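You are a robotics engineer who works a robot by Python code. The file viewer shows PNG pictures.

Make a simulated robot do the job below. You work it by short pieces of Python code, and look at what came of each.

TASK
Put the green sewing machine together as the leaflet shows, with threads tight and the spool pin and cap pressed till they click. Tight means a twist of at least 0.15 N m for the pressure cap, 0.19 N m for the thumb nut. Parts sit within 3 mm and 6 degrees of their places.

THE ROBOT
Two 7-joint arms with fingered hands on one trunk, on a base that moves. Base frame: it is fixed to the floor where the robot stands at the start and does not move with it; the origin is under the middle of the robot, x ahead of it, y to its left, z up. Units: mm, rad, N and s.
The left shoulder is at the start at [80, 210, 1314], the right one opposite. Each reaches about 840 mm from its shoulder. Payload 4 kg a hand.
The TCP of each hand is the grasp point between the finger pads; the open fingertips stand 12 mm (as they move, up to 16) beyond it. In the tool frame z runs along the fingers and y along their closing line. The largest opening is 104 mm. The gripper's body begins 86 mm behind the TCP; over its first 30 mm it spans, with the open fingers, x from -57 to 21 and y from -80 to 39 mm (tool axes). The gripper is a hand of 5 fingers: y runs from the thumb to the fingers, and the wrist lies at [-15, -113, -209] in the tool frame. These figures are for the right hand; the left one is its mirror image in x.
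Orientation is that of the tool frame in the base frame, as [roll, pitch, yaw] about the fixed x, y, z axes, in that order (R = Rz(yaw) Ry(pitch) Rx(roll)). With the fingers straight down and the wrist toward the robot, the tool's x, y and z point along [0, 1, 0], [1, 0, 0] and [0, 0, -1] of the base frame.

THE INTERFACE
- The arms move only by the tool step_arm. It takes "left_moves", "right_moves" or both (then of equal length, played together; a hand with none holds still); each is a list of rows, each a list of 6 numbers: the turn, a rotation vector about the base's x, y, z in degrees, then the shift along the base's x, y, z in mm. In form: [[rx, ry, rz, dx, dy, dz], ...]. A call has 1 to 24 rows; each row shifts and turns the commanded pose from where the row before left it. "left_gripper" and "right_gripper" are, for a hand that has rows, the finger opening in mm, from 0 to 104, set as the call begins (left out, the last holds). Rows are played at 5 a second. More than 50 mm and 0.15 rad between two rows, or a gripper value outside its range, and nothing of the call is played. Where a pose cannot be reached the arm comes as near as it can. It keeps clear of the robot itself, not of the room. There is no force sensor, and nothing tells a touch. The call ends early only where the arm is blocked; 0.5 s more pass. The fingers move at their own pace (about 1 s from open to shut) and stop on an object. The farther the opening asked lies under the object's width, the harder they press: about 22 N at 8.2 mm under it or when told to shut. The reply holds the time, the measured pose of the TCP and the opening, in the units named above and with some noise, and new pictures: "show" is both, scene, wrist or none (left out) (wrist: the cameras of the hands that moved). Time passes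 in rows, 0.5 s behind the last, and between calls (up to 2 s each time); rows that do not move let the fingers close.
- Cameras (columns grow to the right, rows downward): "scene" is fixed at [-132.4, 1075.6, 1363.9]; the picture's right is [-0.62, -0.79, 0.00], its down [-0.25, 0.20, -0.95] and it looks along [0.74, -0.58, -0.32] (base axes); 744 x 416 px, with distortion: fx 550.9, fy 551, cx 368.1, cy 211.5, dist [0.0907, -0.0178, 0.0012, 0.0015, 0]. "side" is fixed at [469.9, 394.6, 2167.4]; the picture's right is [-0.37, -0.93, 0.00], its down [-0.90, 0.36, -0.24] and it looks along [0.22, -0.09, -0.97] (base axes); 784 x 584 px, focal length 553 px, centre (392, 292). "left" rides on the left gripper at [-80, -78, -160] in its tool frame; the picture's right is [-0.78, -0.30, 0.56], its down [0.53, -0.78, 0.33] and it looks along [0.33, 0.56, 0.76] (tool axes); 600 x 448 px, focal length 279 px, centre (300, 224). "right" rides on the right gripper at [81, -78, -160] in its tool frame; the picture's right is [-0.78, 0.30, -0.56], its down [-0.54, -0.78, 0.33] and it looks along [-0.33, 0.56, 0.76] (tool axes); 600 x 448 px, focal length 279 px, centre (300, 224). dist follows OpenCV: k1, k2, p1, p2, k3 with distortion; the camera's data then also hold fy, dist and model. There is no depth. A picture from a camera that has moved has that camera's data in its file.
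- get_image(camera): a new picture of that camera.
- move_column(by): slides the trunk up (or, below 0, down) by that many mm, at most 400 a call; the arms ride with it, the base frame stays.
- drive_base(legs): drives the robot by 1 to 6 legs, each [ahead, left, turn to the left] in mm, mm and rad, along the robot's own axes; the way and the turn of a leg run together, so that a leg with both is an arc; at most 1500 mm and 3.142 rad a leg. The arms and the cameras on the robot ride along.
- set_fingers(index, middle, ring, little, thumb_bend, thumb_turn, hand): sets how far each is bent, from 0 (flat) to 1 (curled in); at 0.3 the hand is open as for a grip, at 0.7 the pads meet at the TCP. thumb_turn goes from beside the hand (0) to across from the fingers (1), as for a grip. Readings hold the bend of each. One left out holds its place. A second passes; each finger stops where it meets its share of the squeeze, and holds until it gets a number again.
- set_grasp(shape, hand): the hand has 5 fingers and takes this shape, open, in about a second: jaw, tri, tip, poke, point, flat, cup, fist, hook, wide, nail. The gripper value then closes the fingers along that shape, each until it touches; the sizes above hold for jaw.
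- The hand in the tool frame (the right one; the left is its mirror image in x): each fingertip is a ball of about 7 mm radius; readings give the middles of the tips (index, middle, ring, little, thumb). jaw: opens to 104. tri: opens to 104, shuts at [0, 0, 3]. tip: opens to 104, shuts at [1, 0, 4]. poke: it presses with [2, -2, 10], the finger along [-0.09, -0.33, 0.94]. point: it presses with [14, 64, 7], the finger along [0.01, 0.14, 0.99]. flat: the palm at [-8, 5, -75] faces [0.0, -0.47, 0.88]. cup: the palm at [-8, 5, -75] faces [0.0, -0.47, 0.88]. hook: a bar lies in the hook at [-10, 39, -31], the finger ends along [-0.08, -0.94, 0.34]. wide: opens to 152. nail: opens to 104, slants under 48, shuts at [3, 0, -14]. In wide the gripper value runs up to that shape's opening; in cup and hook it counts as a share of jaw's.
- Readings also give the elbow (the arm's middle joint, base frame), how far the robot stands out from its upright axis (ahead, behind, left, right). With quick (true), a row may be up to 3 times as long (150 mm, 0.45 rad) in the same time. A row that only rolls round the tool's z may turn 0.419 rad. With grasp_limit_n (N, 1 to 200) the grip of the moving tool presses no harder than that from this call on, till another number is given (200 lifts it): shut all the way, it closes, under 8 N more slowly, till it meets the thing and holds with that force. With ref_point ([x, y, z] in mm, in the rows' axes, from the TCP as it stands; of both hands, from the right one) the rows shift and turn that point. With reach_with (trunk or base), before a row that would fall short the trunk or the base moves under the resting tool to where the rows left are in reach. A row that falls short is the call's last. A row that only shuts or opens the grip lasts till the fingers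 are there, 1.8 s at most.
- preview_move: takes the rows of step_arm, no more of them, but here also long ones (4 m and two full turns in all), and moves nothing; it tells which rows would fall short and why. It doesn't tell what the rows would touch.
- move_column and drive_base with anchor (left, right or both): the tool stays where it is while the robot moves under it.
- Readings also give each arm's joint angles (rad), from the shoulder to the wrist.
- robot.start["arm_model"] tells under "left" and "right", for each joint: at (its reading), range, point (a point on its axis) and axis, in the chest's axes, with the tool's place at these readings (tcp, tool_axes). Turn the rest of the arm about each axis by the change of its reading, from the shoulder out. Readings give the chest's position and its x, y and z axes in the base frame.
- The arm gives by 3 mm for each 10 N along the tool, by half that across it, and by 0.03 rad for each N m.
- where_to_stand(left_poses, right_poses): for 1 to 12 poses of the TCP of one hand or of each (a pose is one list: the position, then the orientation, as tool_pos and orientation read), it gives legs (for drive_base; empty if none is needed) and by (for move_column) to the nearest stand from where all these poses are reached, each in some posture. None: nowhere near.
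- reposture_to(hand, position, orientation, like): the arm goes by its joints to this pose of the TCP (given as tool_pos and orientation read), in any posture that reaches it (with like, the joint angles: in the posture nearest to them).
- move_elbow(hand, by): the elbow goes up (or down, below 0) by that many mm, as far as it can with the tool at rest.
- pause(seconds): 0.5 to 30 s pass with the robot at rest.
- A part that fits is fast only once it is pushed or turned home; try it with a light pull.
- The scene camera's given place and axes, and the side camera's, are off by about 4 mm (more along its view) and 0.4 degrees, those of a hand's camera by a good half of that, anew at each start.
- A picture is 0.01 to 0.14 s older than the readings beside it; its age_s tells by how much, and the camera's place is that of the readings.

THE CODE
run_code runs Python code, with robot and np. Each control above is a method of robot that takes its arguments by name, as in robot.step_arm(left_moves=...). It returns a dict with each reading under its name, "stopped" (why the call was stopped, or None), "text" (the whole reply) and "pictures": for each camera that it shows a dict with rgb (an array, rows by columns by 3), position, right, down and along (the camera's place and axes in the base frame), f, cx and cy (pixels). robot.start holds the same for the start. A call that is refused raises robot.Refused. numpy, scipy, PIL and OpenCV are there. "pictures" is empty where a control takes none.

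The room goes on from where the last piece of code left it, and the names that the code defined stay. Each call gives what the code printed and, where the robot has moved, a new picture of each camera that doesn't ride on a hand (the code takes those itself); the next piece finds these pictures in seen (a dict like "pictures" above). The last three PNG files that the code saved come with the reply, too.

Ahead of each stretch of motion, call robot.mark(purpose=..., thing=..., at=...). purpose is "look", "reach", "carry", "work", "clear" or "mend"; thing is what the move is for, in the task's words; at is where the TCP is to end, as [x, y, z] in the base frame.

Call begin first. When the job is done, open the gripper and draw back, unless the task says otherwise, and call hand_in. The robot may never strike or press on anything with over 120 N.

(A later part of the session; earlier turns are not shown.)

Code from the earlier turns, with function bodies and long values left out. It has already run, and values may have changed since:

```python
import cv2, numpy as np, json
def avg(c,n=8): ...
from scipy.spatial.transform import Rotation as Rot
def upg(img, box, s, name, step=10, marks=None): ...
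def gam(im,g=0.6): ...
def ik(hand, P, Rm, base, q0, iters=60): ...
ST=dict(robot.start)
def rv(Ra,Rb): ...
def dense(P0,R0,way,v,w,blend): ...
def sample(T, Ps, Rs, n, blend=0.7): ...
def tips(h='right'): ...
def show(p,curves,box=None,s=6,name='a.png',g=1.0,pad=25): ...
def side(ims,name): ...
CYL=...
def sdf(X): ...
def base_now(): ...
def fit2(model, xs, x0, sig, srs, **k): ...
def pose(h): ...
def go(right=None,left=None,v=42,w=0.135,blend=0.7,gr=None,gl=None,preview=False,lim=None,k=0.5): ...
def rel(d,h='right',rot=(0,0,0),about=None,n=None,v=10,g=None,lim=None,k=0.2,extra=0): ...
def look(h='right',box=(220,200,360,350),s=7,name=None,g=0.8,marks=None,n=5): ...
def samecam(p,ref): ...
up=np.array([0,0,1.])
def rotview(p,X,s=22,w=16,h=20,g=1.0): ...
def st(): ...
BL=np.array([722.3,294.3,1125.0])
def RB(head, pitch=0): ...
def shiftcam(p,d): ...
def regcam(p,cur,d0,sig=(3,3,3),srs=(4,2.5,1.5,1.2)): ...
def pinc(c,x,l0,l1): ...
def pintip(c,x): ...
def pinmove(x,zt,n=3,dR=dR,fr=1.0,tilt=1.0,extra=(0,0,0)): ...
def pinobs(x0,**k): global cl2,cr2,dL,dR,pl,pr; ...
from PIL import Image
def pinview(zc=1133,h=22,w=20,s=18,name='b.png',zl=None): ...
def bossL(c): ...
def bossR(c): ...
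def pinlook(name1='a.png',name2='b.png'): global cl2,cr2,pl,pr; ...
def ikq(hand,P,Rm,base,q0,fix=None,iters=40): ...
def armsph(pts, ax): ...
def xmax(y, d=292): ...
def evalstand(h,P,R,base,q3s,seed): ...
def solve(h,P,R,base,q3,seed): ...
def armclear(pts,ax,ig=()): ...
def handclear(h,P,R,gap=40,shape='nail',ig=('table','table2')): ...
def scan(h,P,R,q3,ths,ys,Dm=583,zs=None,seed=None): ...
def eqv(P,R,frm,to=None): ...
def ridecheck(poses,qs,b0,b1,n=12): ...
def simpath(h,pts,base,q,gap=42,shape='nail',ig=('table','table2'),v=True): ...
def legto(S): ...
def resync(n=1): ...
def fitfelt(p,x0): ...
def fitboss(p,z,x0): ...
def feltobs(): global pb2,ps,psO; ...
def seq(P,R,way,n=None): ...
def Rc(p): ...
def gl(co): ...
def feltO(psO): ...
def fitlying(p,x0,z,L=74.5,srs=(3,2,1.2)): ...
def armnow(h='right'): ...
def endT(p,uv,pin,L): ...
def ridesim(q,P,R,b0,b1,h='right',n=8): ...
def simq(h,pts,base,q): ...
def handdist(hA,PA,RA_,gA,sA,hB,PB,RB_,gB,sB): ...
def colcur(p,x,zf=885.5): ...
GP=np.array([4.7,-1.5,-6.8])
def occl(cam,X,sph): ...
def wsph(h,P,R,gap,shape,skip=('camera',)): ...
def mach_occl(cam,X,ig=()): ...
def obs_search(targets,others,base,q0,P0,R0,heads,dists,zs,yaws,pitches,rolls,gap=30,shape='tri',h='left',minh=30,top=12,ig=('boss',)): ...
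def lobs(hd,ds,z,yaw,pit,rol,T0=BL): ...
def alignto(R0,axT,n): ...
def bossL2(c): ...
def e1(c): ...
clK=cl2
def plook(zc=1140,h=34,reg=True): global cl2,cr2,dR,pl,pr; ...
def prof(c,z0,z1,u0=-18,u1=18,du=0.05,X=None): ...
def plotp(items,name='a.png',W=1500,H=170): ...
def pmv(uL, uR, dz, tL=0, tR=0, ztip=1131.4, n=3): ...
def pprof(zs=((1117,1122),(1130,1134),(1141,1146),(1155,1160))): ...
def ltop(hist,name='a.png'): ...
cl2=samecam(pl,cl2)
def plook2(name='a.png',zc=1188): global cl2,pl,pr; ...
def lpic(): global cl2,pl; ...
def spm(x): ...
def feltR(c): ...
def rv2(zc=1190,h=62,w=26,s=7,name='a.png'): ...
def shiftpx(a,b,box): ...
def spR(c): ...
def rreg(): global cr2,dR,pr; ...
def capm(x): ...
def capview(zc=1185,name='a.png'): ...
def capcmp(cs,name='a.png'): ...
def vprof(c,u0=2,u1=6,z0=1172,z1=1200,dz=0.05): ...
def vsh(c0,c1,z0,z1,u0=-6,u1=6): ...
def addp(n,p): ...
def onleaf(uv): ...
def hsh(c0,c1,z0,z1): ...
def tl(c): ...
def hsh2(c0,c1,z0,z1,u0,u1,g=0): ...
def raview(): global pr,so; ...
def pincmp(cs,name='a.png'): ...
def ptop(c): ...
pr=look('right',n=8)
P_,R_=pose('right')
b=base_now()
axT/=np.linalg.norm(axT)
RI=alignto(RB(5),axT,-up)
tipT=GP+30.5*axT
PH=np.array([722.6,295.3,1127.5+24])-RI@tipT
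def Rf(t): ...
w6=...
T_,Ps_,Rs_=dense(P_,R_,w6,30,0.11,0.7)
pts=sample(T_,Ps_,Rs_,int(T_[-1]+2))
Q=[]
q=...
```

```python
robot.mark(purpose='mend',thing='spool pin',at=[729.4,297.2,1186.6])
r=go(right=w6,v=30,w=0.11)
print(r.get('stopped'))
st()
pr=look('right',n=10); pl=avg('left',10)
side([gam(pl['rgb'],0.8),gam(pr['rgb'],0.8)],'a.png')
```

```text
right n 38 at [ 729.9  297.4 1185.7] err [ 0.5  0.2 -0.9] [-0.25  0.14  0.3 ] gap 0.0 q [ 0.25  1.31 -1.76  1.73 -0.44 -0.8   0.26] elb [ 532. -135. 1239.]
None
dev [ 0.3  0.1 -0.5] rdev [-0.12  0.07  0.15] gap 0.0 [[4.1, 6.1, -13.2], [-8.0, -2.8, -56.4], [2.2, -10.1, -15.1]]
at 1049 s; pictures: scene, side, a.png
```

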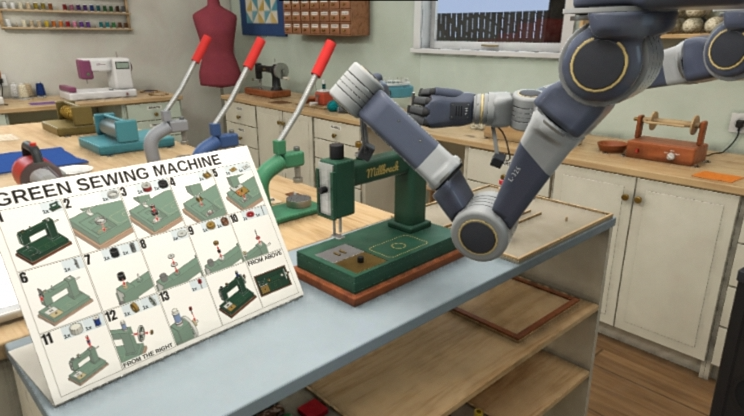

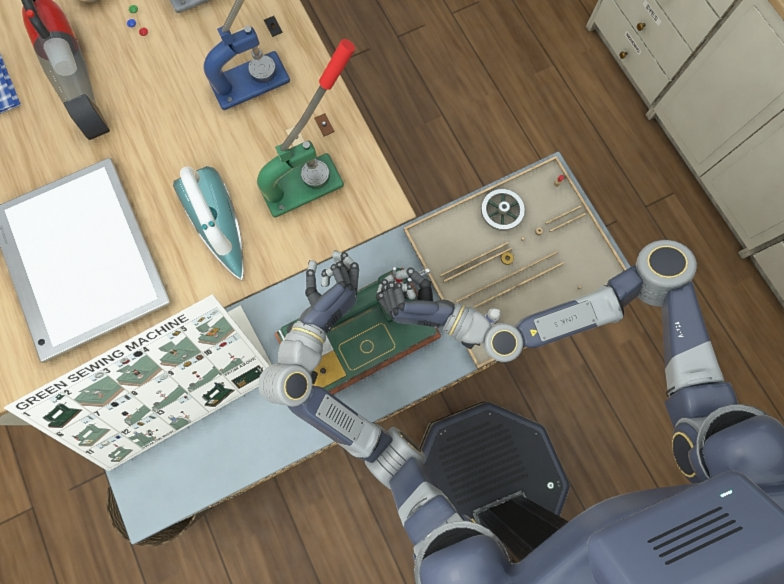

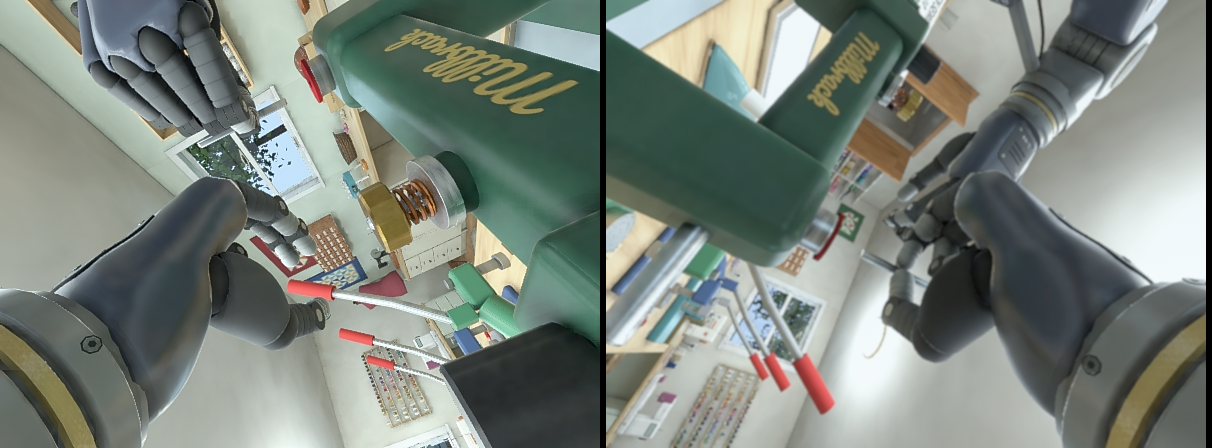

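```python
print(pr['position'],pl['position'])
cl2=samecam(pl,clK); cl2['rgb']=pl['rgb']; cl2['f32']=pl['f32']
cl2,d=regcam(cl2,bossL2,np.zeros(3),sig=(1,1,0.01),srs=(1.5,1.2)); print('dL',d.round(2),fit2.info)
a=rotview(cl2,np.r_[BL[:2],1165],s=7,w=50,h=50); b=rotview(pr,np.r_[BL[:2],1165],s=7,w=50,h=50)
side([a,b],'a.png')
```

```text
[ 575.259  208.223 1105.822] [ 617.   496.9 1158.5]
dL [0.01 0.32 0.  ] (16, 0.05)
at 1049 s; pictures: a.png
```

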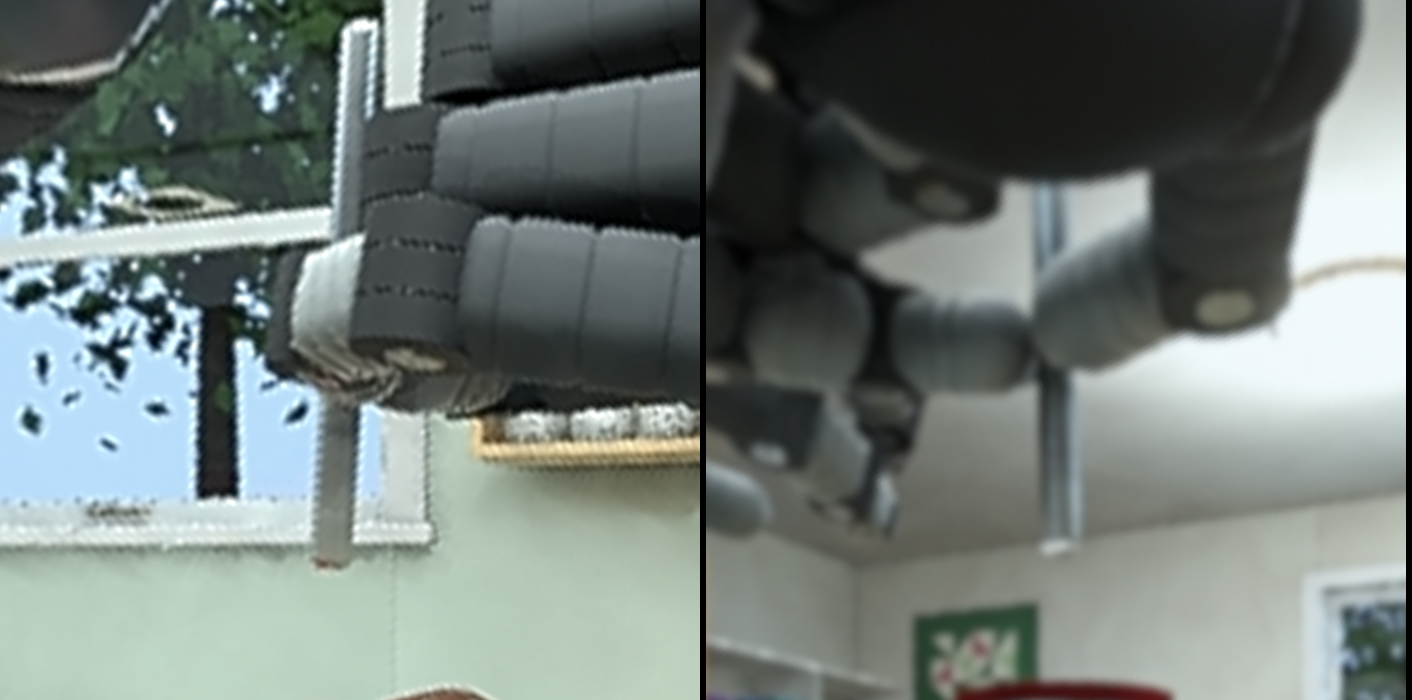

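```python
dR=np.array([-1.,-1,-3])
a=rotview(cl2,np.r_[BL[:2],1135],s=12,w=28,h=28); b=rotview(pr,np.r_[BL[:2],1135],s=12,w=28,h=28)
side([a,b],'a.png')
cr2,dR=regcam(pr,bossR,dR,sig=(3,3,0.01),srs=(3,2.5,1.5,1.2)); print(dR,fit2.info)
show(cr2,bossR(cr2),s=10,name='b.png',pad=25)
```

```text
[-7.836 -4.099 -3.   ] (16, 0.05)
at 1049 s; pictures: a.png, b.png
```

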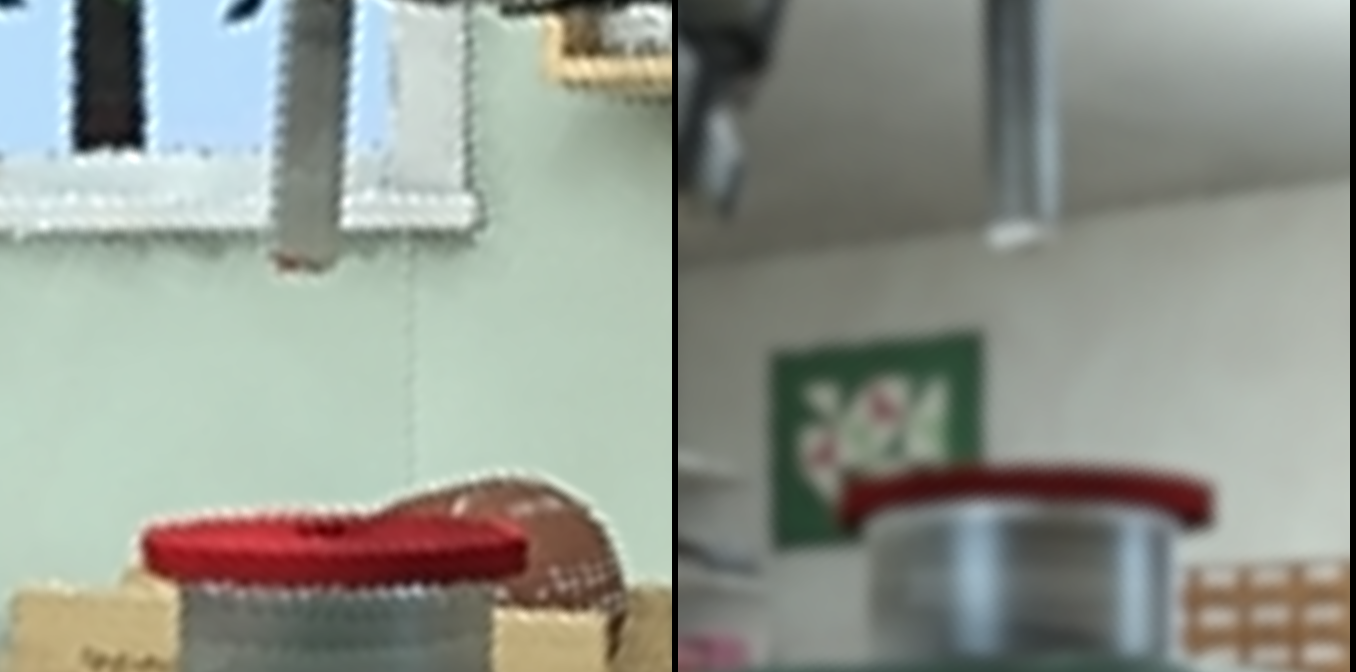

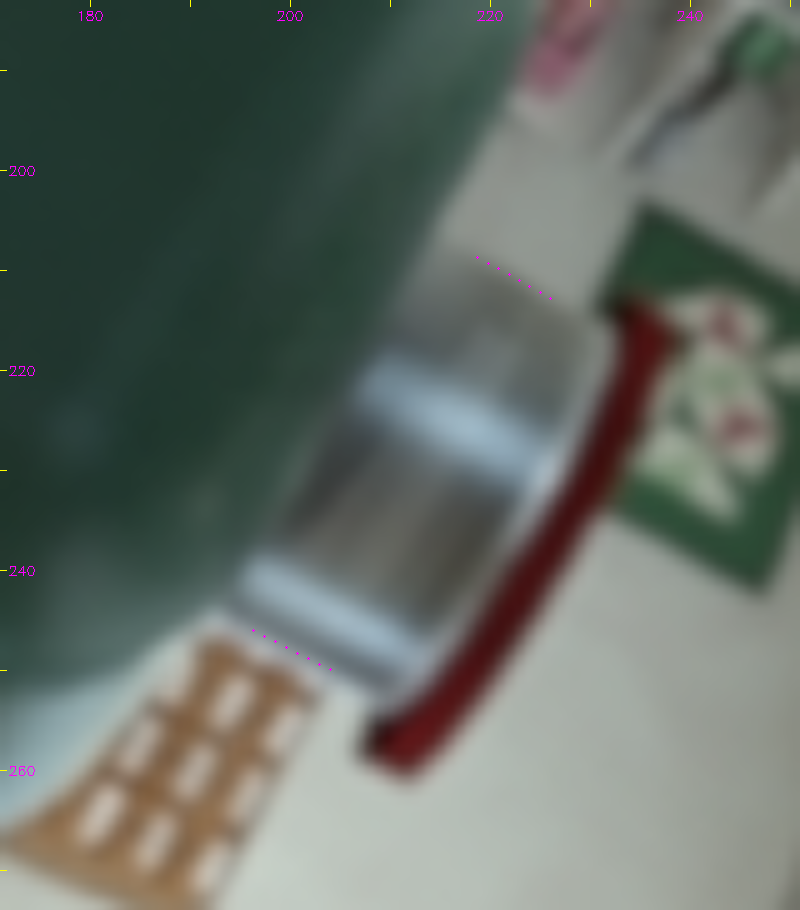

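```python
dR=np.array([0,0,-3.])-0.83*e1(pr)
cr2=shiftcam(pr,dR)
it=[]
for c,l,zs in ((cl2,'L',((1117,1122),(1152,1156),(1163,1169),(1202,1208),(1218,1224))),(cr2,'R',((1116,1121),(1151,1155),(1166,1171),(1193,1198)))):
    for z0,z1 in zs: it.append((*prof(c,z0,z1),f'{l} {z0}'))
plotp(it,H=120)
```

```text
at 1049 s; pictures: a.png
```

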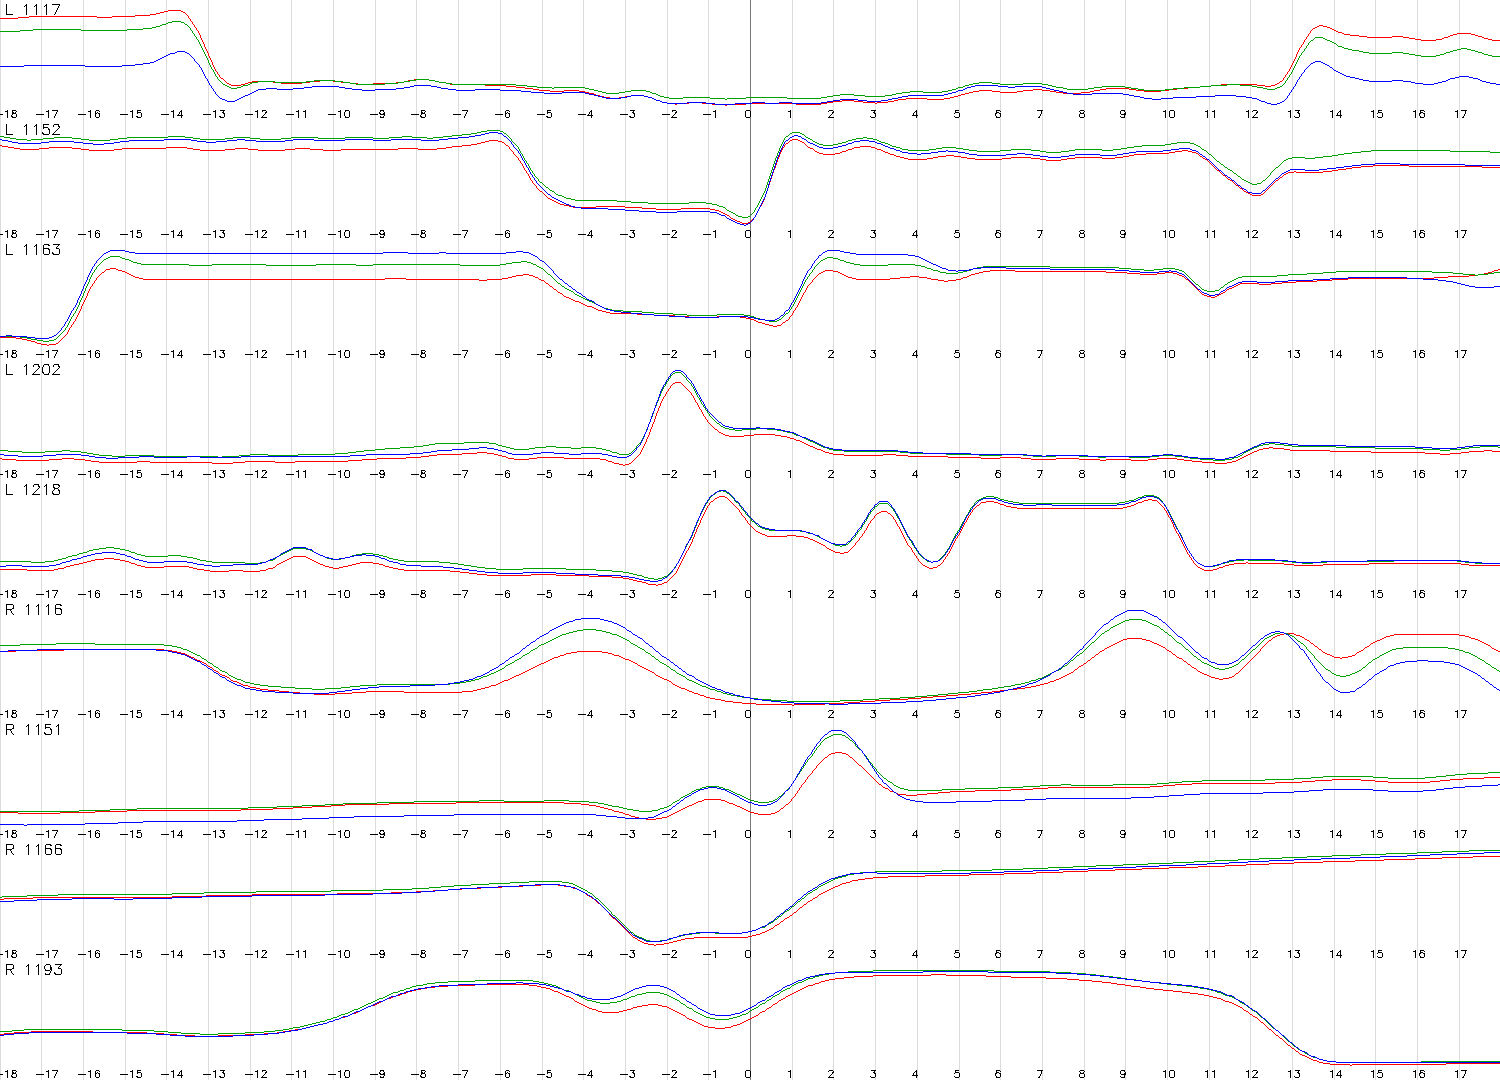

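```python
robot.mark(purpose='mend',thing='spool pin',at=[729,295,1169])
pmv(2.7,0.0,-17,tL=-3.3,tR=2.0,ztip=1149,n=5)
def plook3(zs=((1117,1122),(1134,1138),(1146,1151),(1184,1190),(1199,1205)),zr=((1117,1121),(1135,1139),(1147,1152),(1176,1181))):
    global pr,pl,cl2,cr2
    pr=look('right',n=12); pl=avg('left',12)
    cl2=samecam(pl,clK); cl2['rgb']=pl['rgb']; cl2['f32']=pl['f32']
    cl2,d=regcam(cl2,bossL2,np.zeros(3),sig=(1,1,0.01),srs=(1.5,1.2)); print('dL',d.round(2),fit2.info)
    cr2=shiftcam(pr,dR)
    it=[]
    for c,l,zz in ((cl2,'L',zs),(cr2,'R',zr)):
        for z0,z1 in zz: it.append((*prof(c,z0,z1),f'{l} {z0}'))
    plotp(it,H=110)
    pinview(zc=1126,h=22,w=22,s=16,name='b.png')
plook3()
```

```text
shift [ -2.34  -1.35 -17.  ] tip from tcp [ -6.9  -3.7 -34.2]
est [ 729.5  295.8 1168.6] dev [-0.7 -0.4  0.6] [-0.1  -0.09  0.2 ] gap 0.0
dL [-0.01  0.18 -0.  ] (16, 0.07)
at 1050 s; pictures: scene, side, a.png, b.png
```

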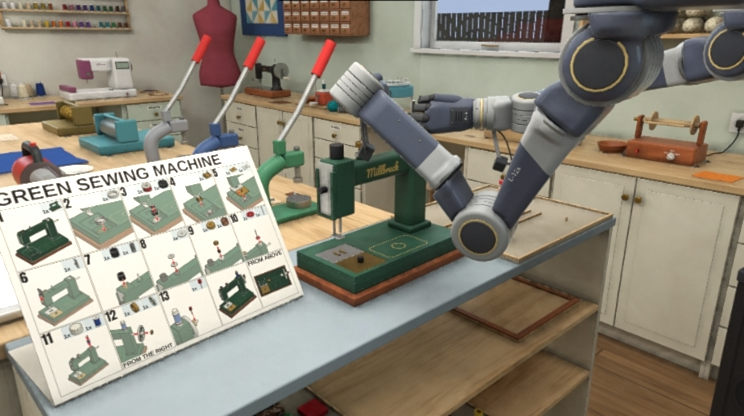

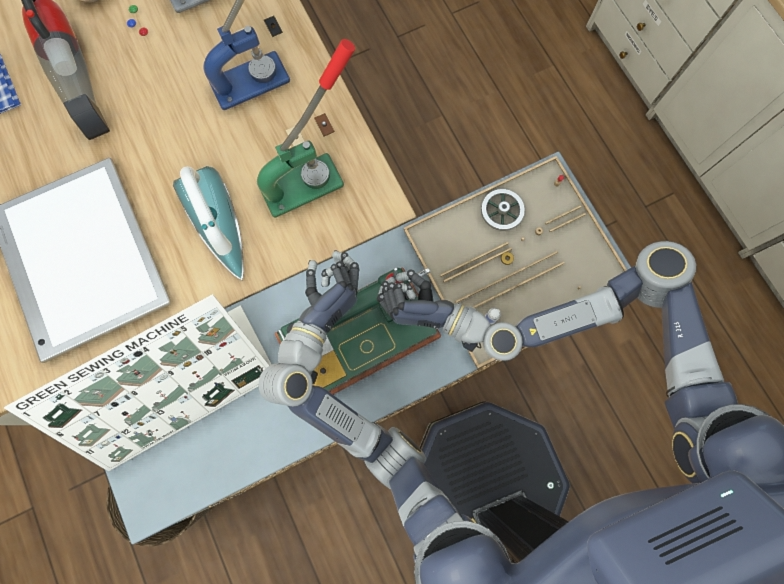

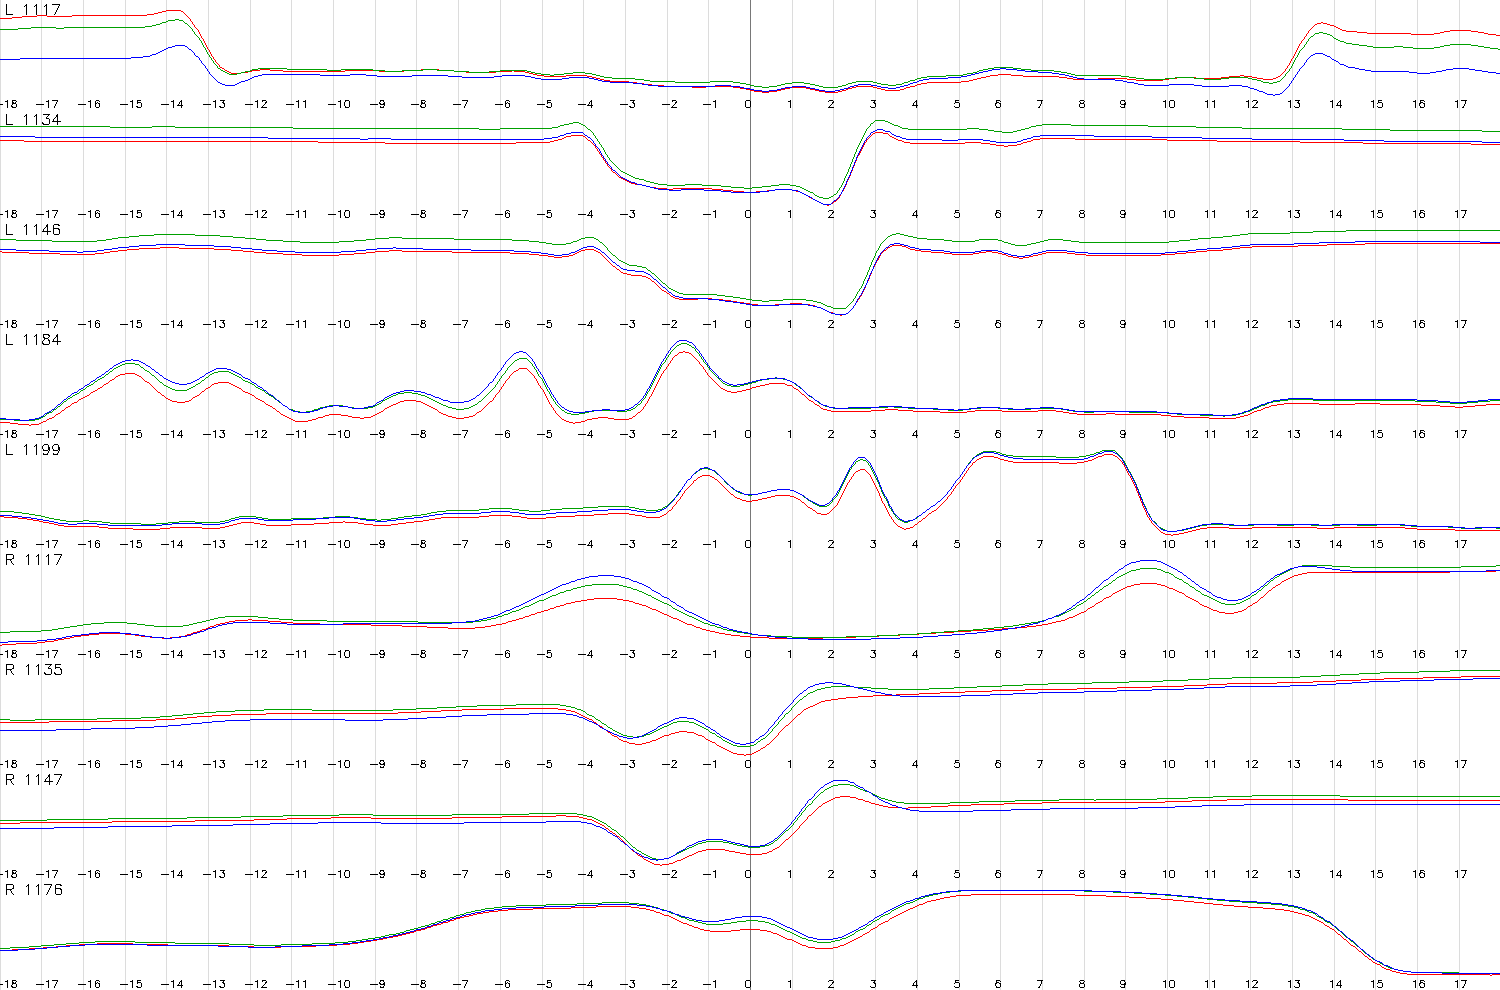

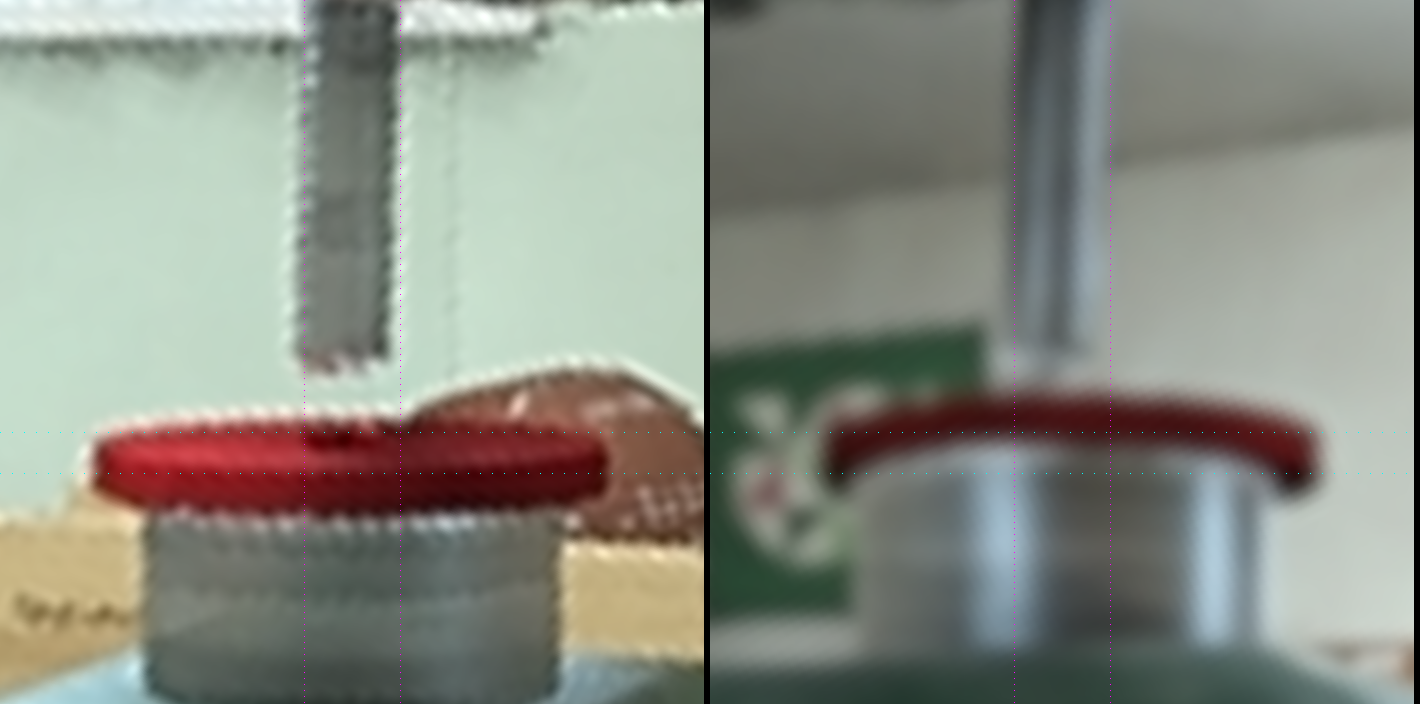

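```python
old=pr
plook3()
print(np.degrees(rv(np.array([old['right'],old['down'],old['along']]).T,np.array([pr['right'],pr['down'],pr['along']]).T)),pr['position']-old['position'])
st()
```

```text
dL [-0.01  0.18  0.  ] (16, 0.07)
[0. 0. 0.] [0. 0. 0.]
dev [-0.7 -0.4  0.6] rdev [-0.1  -0.09  0.2 ] gap 0.0 [[4.1, 5.3, -13.6], [-8.0, -2.8, -56.4], [4.0, -11.5, -14.5]]
at 1050 s; pictures: a.png, b.png
```

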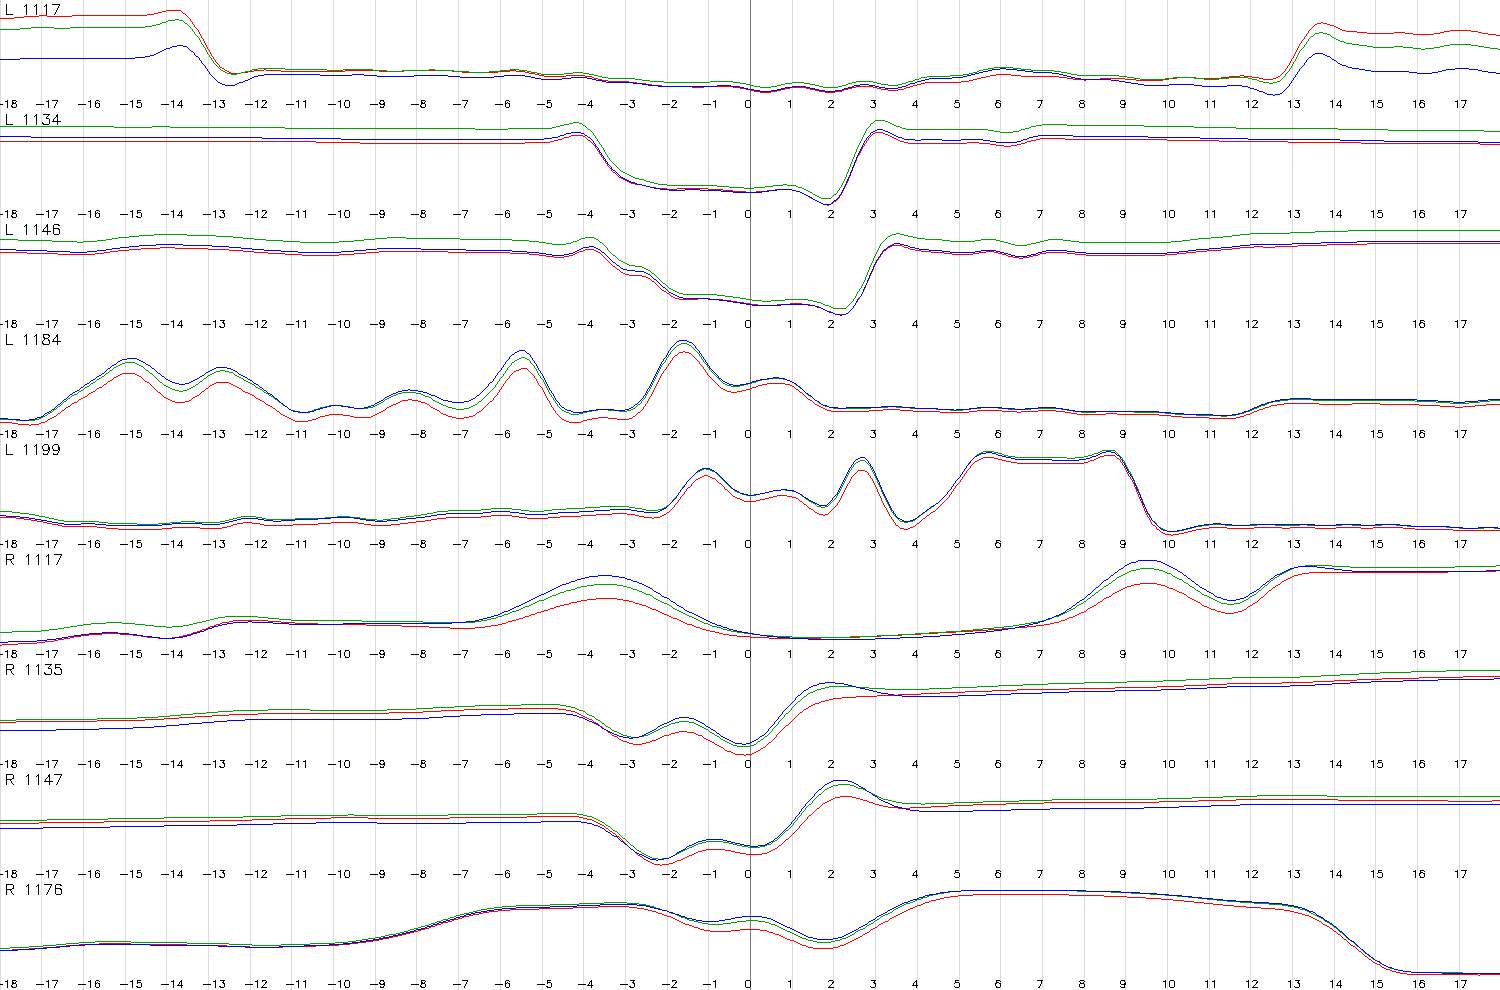

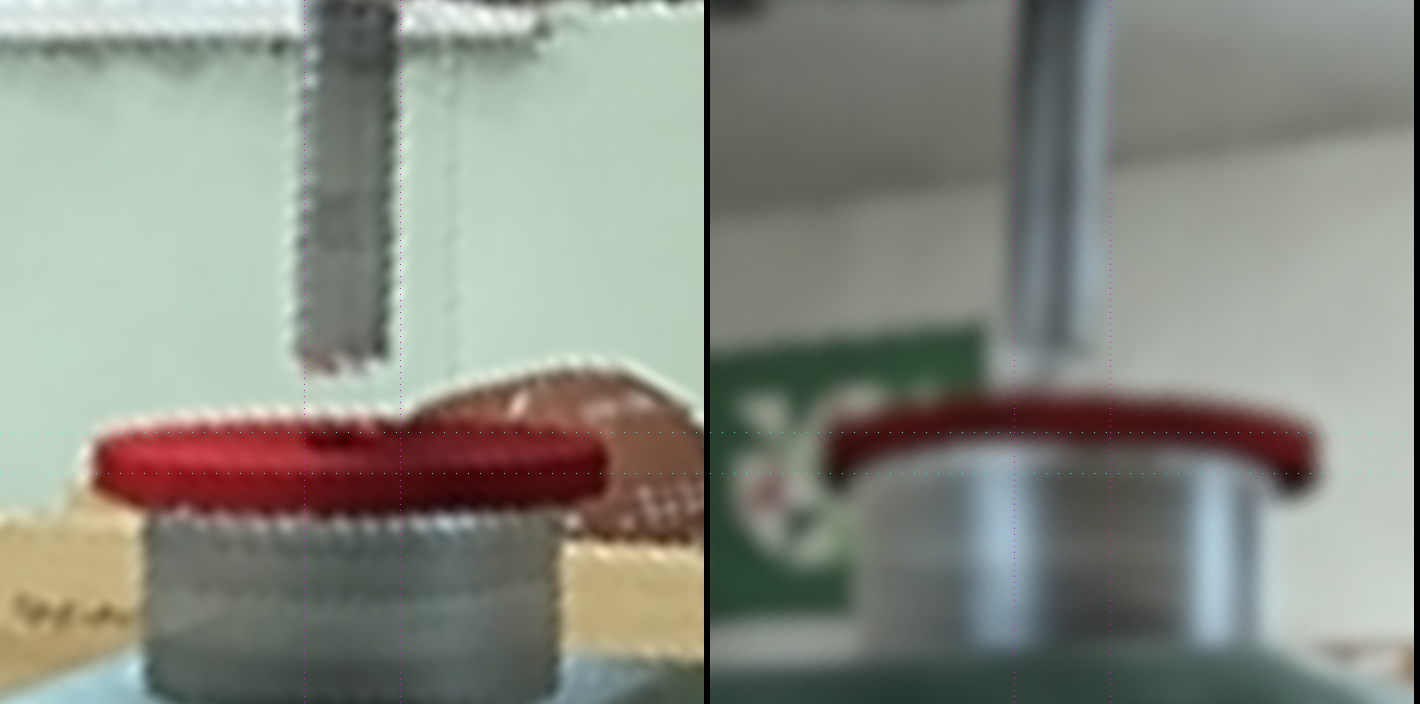

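```python
im=rotview(cr2,np.r_[BL[:2],1130],s=5,w=150,h=100,g=0.7).copy()
for x in range(0,im.shape[1],50): im[::4,x]=(255,0,255)
Image.fromarray(im).save('a.png')
print(np.degrees(rv(np.array([pr['raw']['right'],pr['raw']['down'],pr['raw']['along']]).T,np.array([pr['right'],pr['down'],pr['along']]).T)),pr['position']-pr['raw']['position'])
```

```text
[-0.008  0.142 -0.197] [0.682 0.952 0.311]
at 1050 s; pictures: a.png
```

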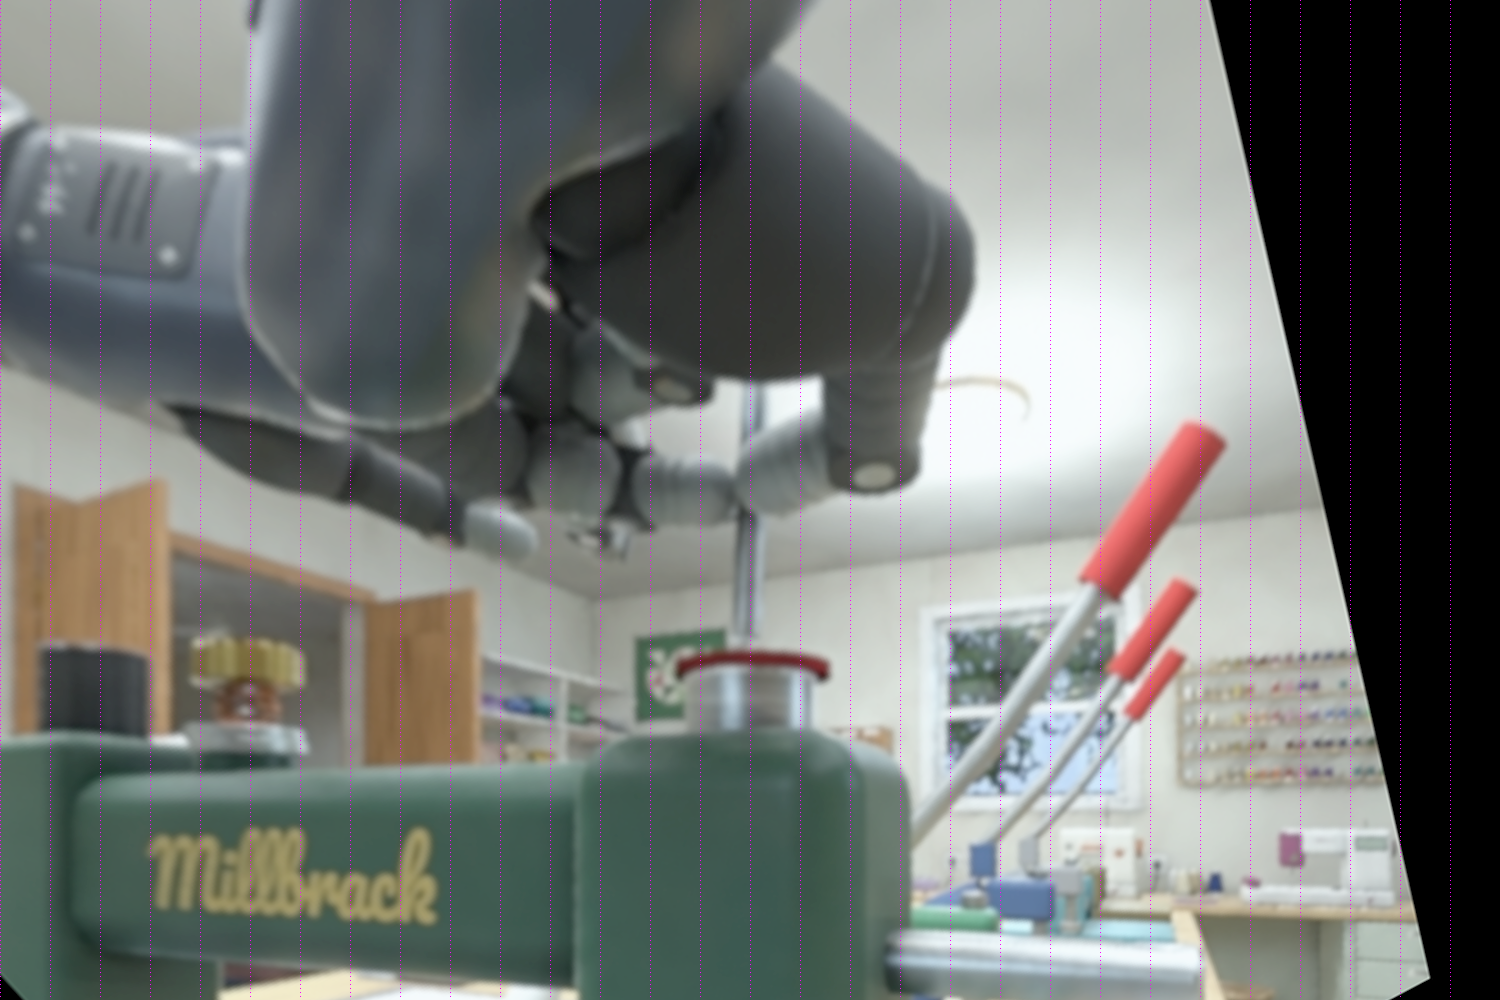

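```python
robot.mark(purpose='mend',thing='spool pin',at=[729,295,1166])
pmv(0.6,1.4,-2.2,tL=-1.3,tR=-2.5,ztip=1131.6,n=3)
st()
plook3(zs=((1117,1122),(1132,1136),(1144,1149),(1182,1188),(1198,1204)),zr=((1117,1121),(1134,1138),(1145,1150),(1174,1179)))
```

```text
shift [ 0.13 -1.53 -2.2 ] tip from tcp [ -6.8  -2.3 -34. ]
est [ 729.6  296.  1166.3] dev [0.2 0.2 0.9] [-0.2   0.04  0.17] gap 0.0
dev [0.2 0.2 0.9] rdev [-0.2   0.04  0.17] gap 0.0 [[4.1, 5.3, -13.6], [-8.0, -2.8, -56.4], [4.0, -11.5, -14.5]]
dL [-0.02  0.2  -0.  ] (16, 0.07)
at 1051 s; pictures: scene, side, a.png, b.png
```

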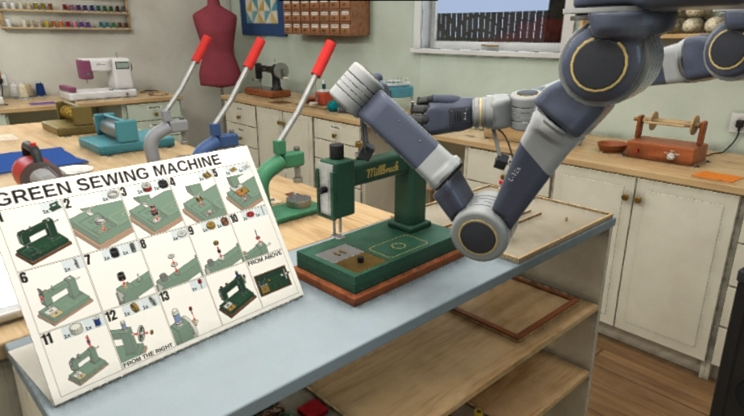

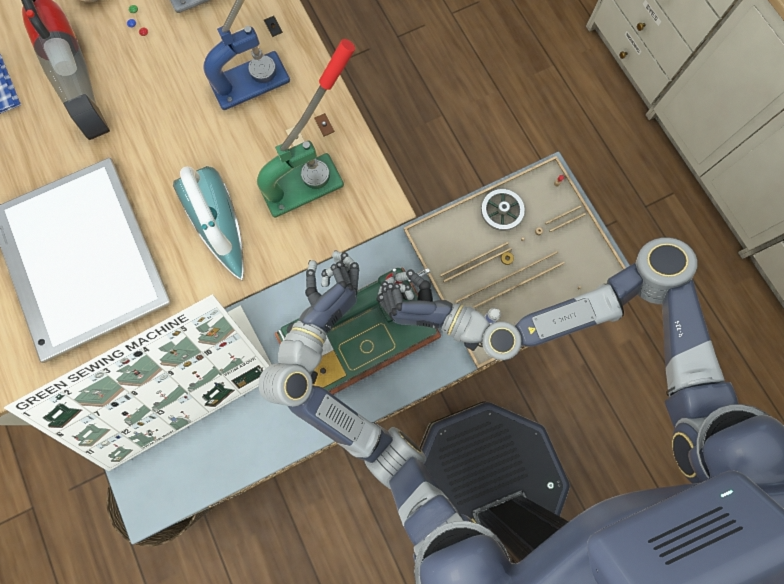

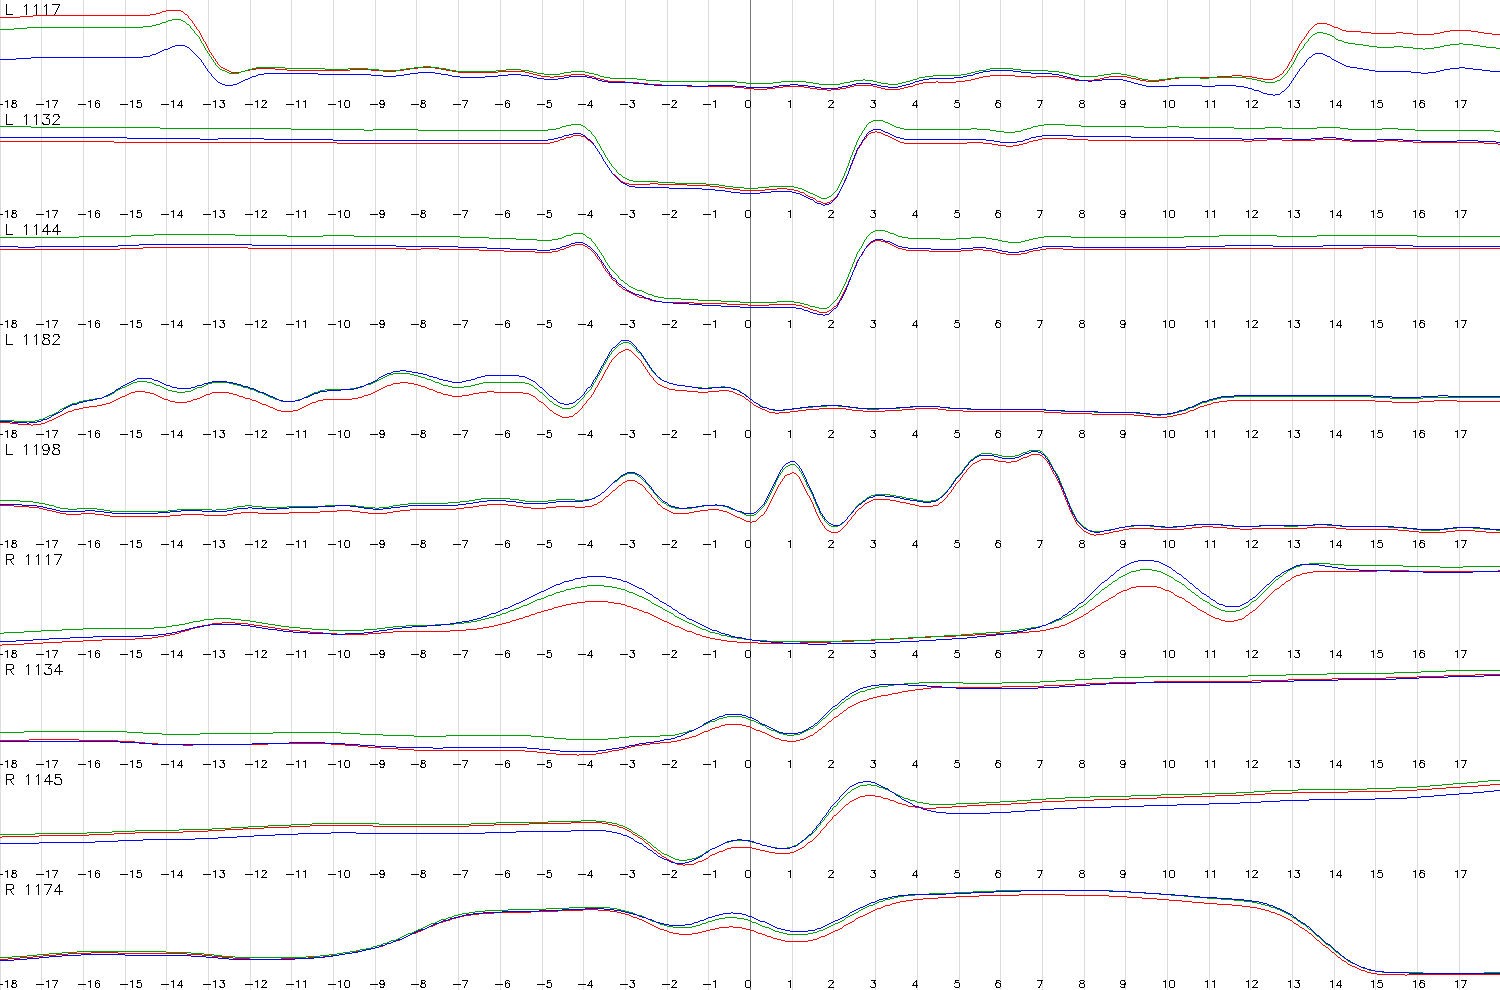

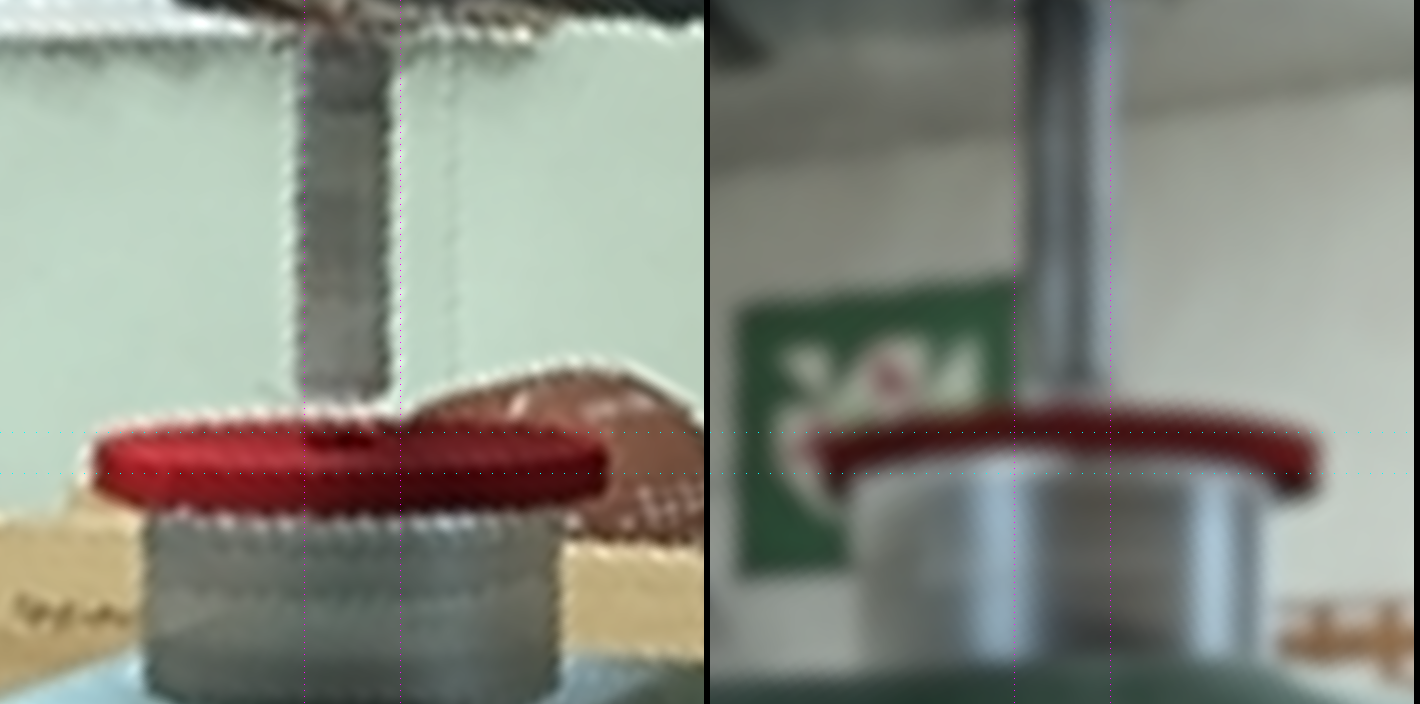

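```python
robot.mark(purpose='mend',thing='spool pin',at=[729,295,1156])
pmv(0.5,-0.1,-1.6,ztip=1129.3,n=2)
plook3(zs=((1117,1122),(1130,1134),(1142,1147),(1196,1202)),zr=((1117,1121),(1143,1148),(1173,1178)))
```

```text
shift [-0.48 -0.17 -1.6 ] tip from tcp [ -6.9  -2.4 -34. ]
est [ 729.2  295.8 1164.7] dev [0.1 0.1 1.8] [-0.17  0.03  0.14] gap 0.0
dL [-0.04  0.22 -0.  ] (16, 0.08)
at 1052 s; pictures: scene, side, a.png, b.png
```

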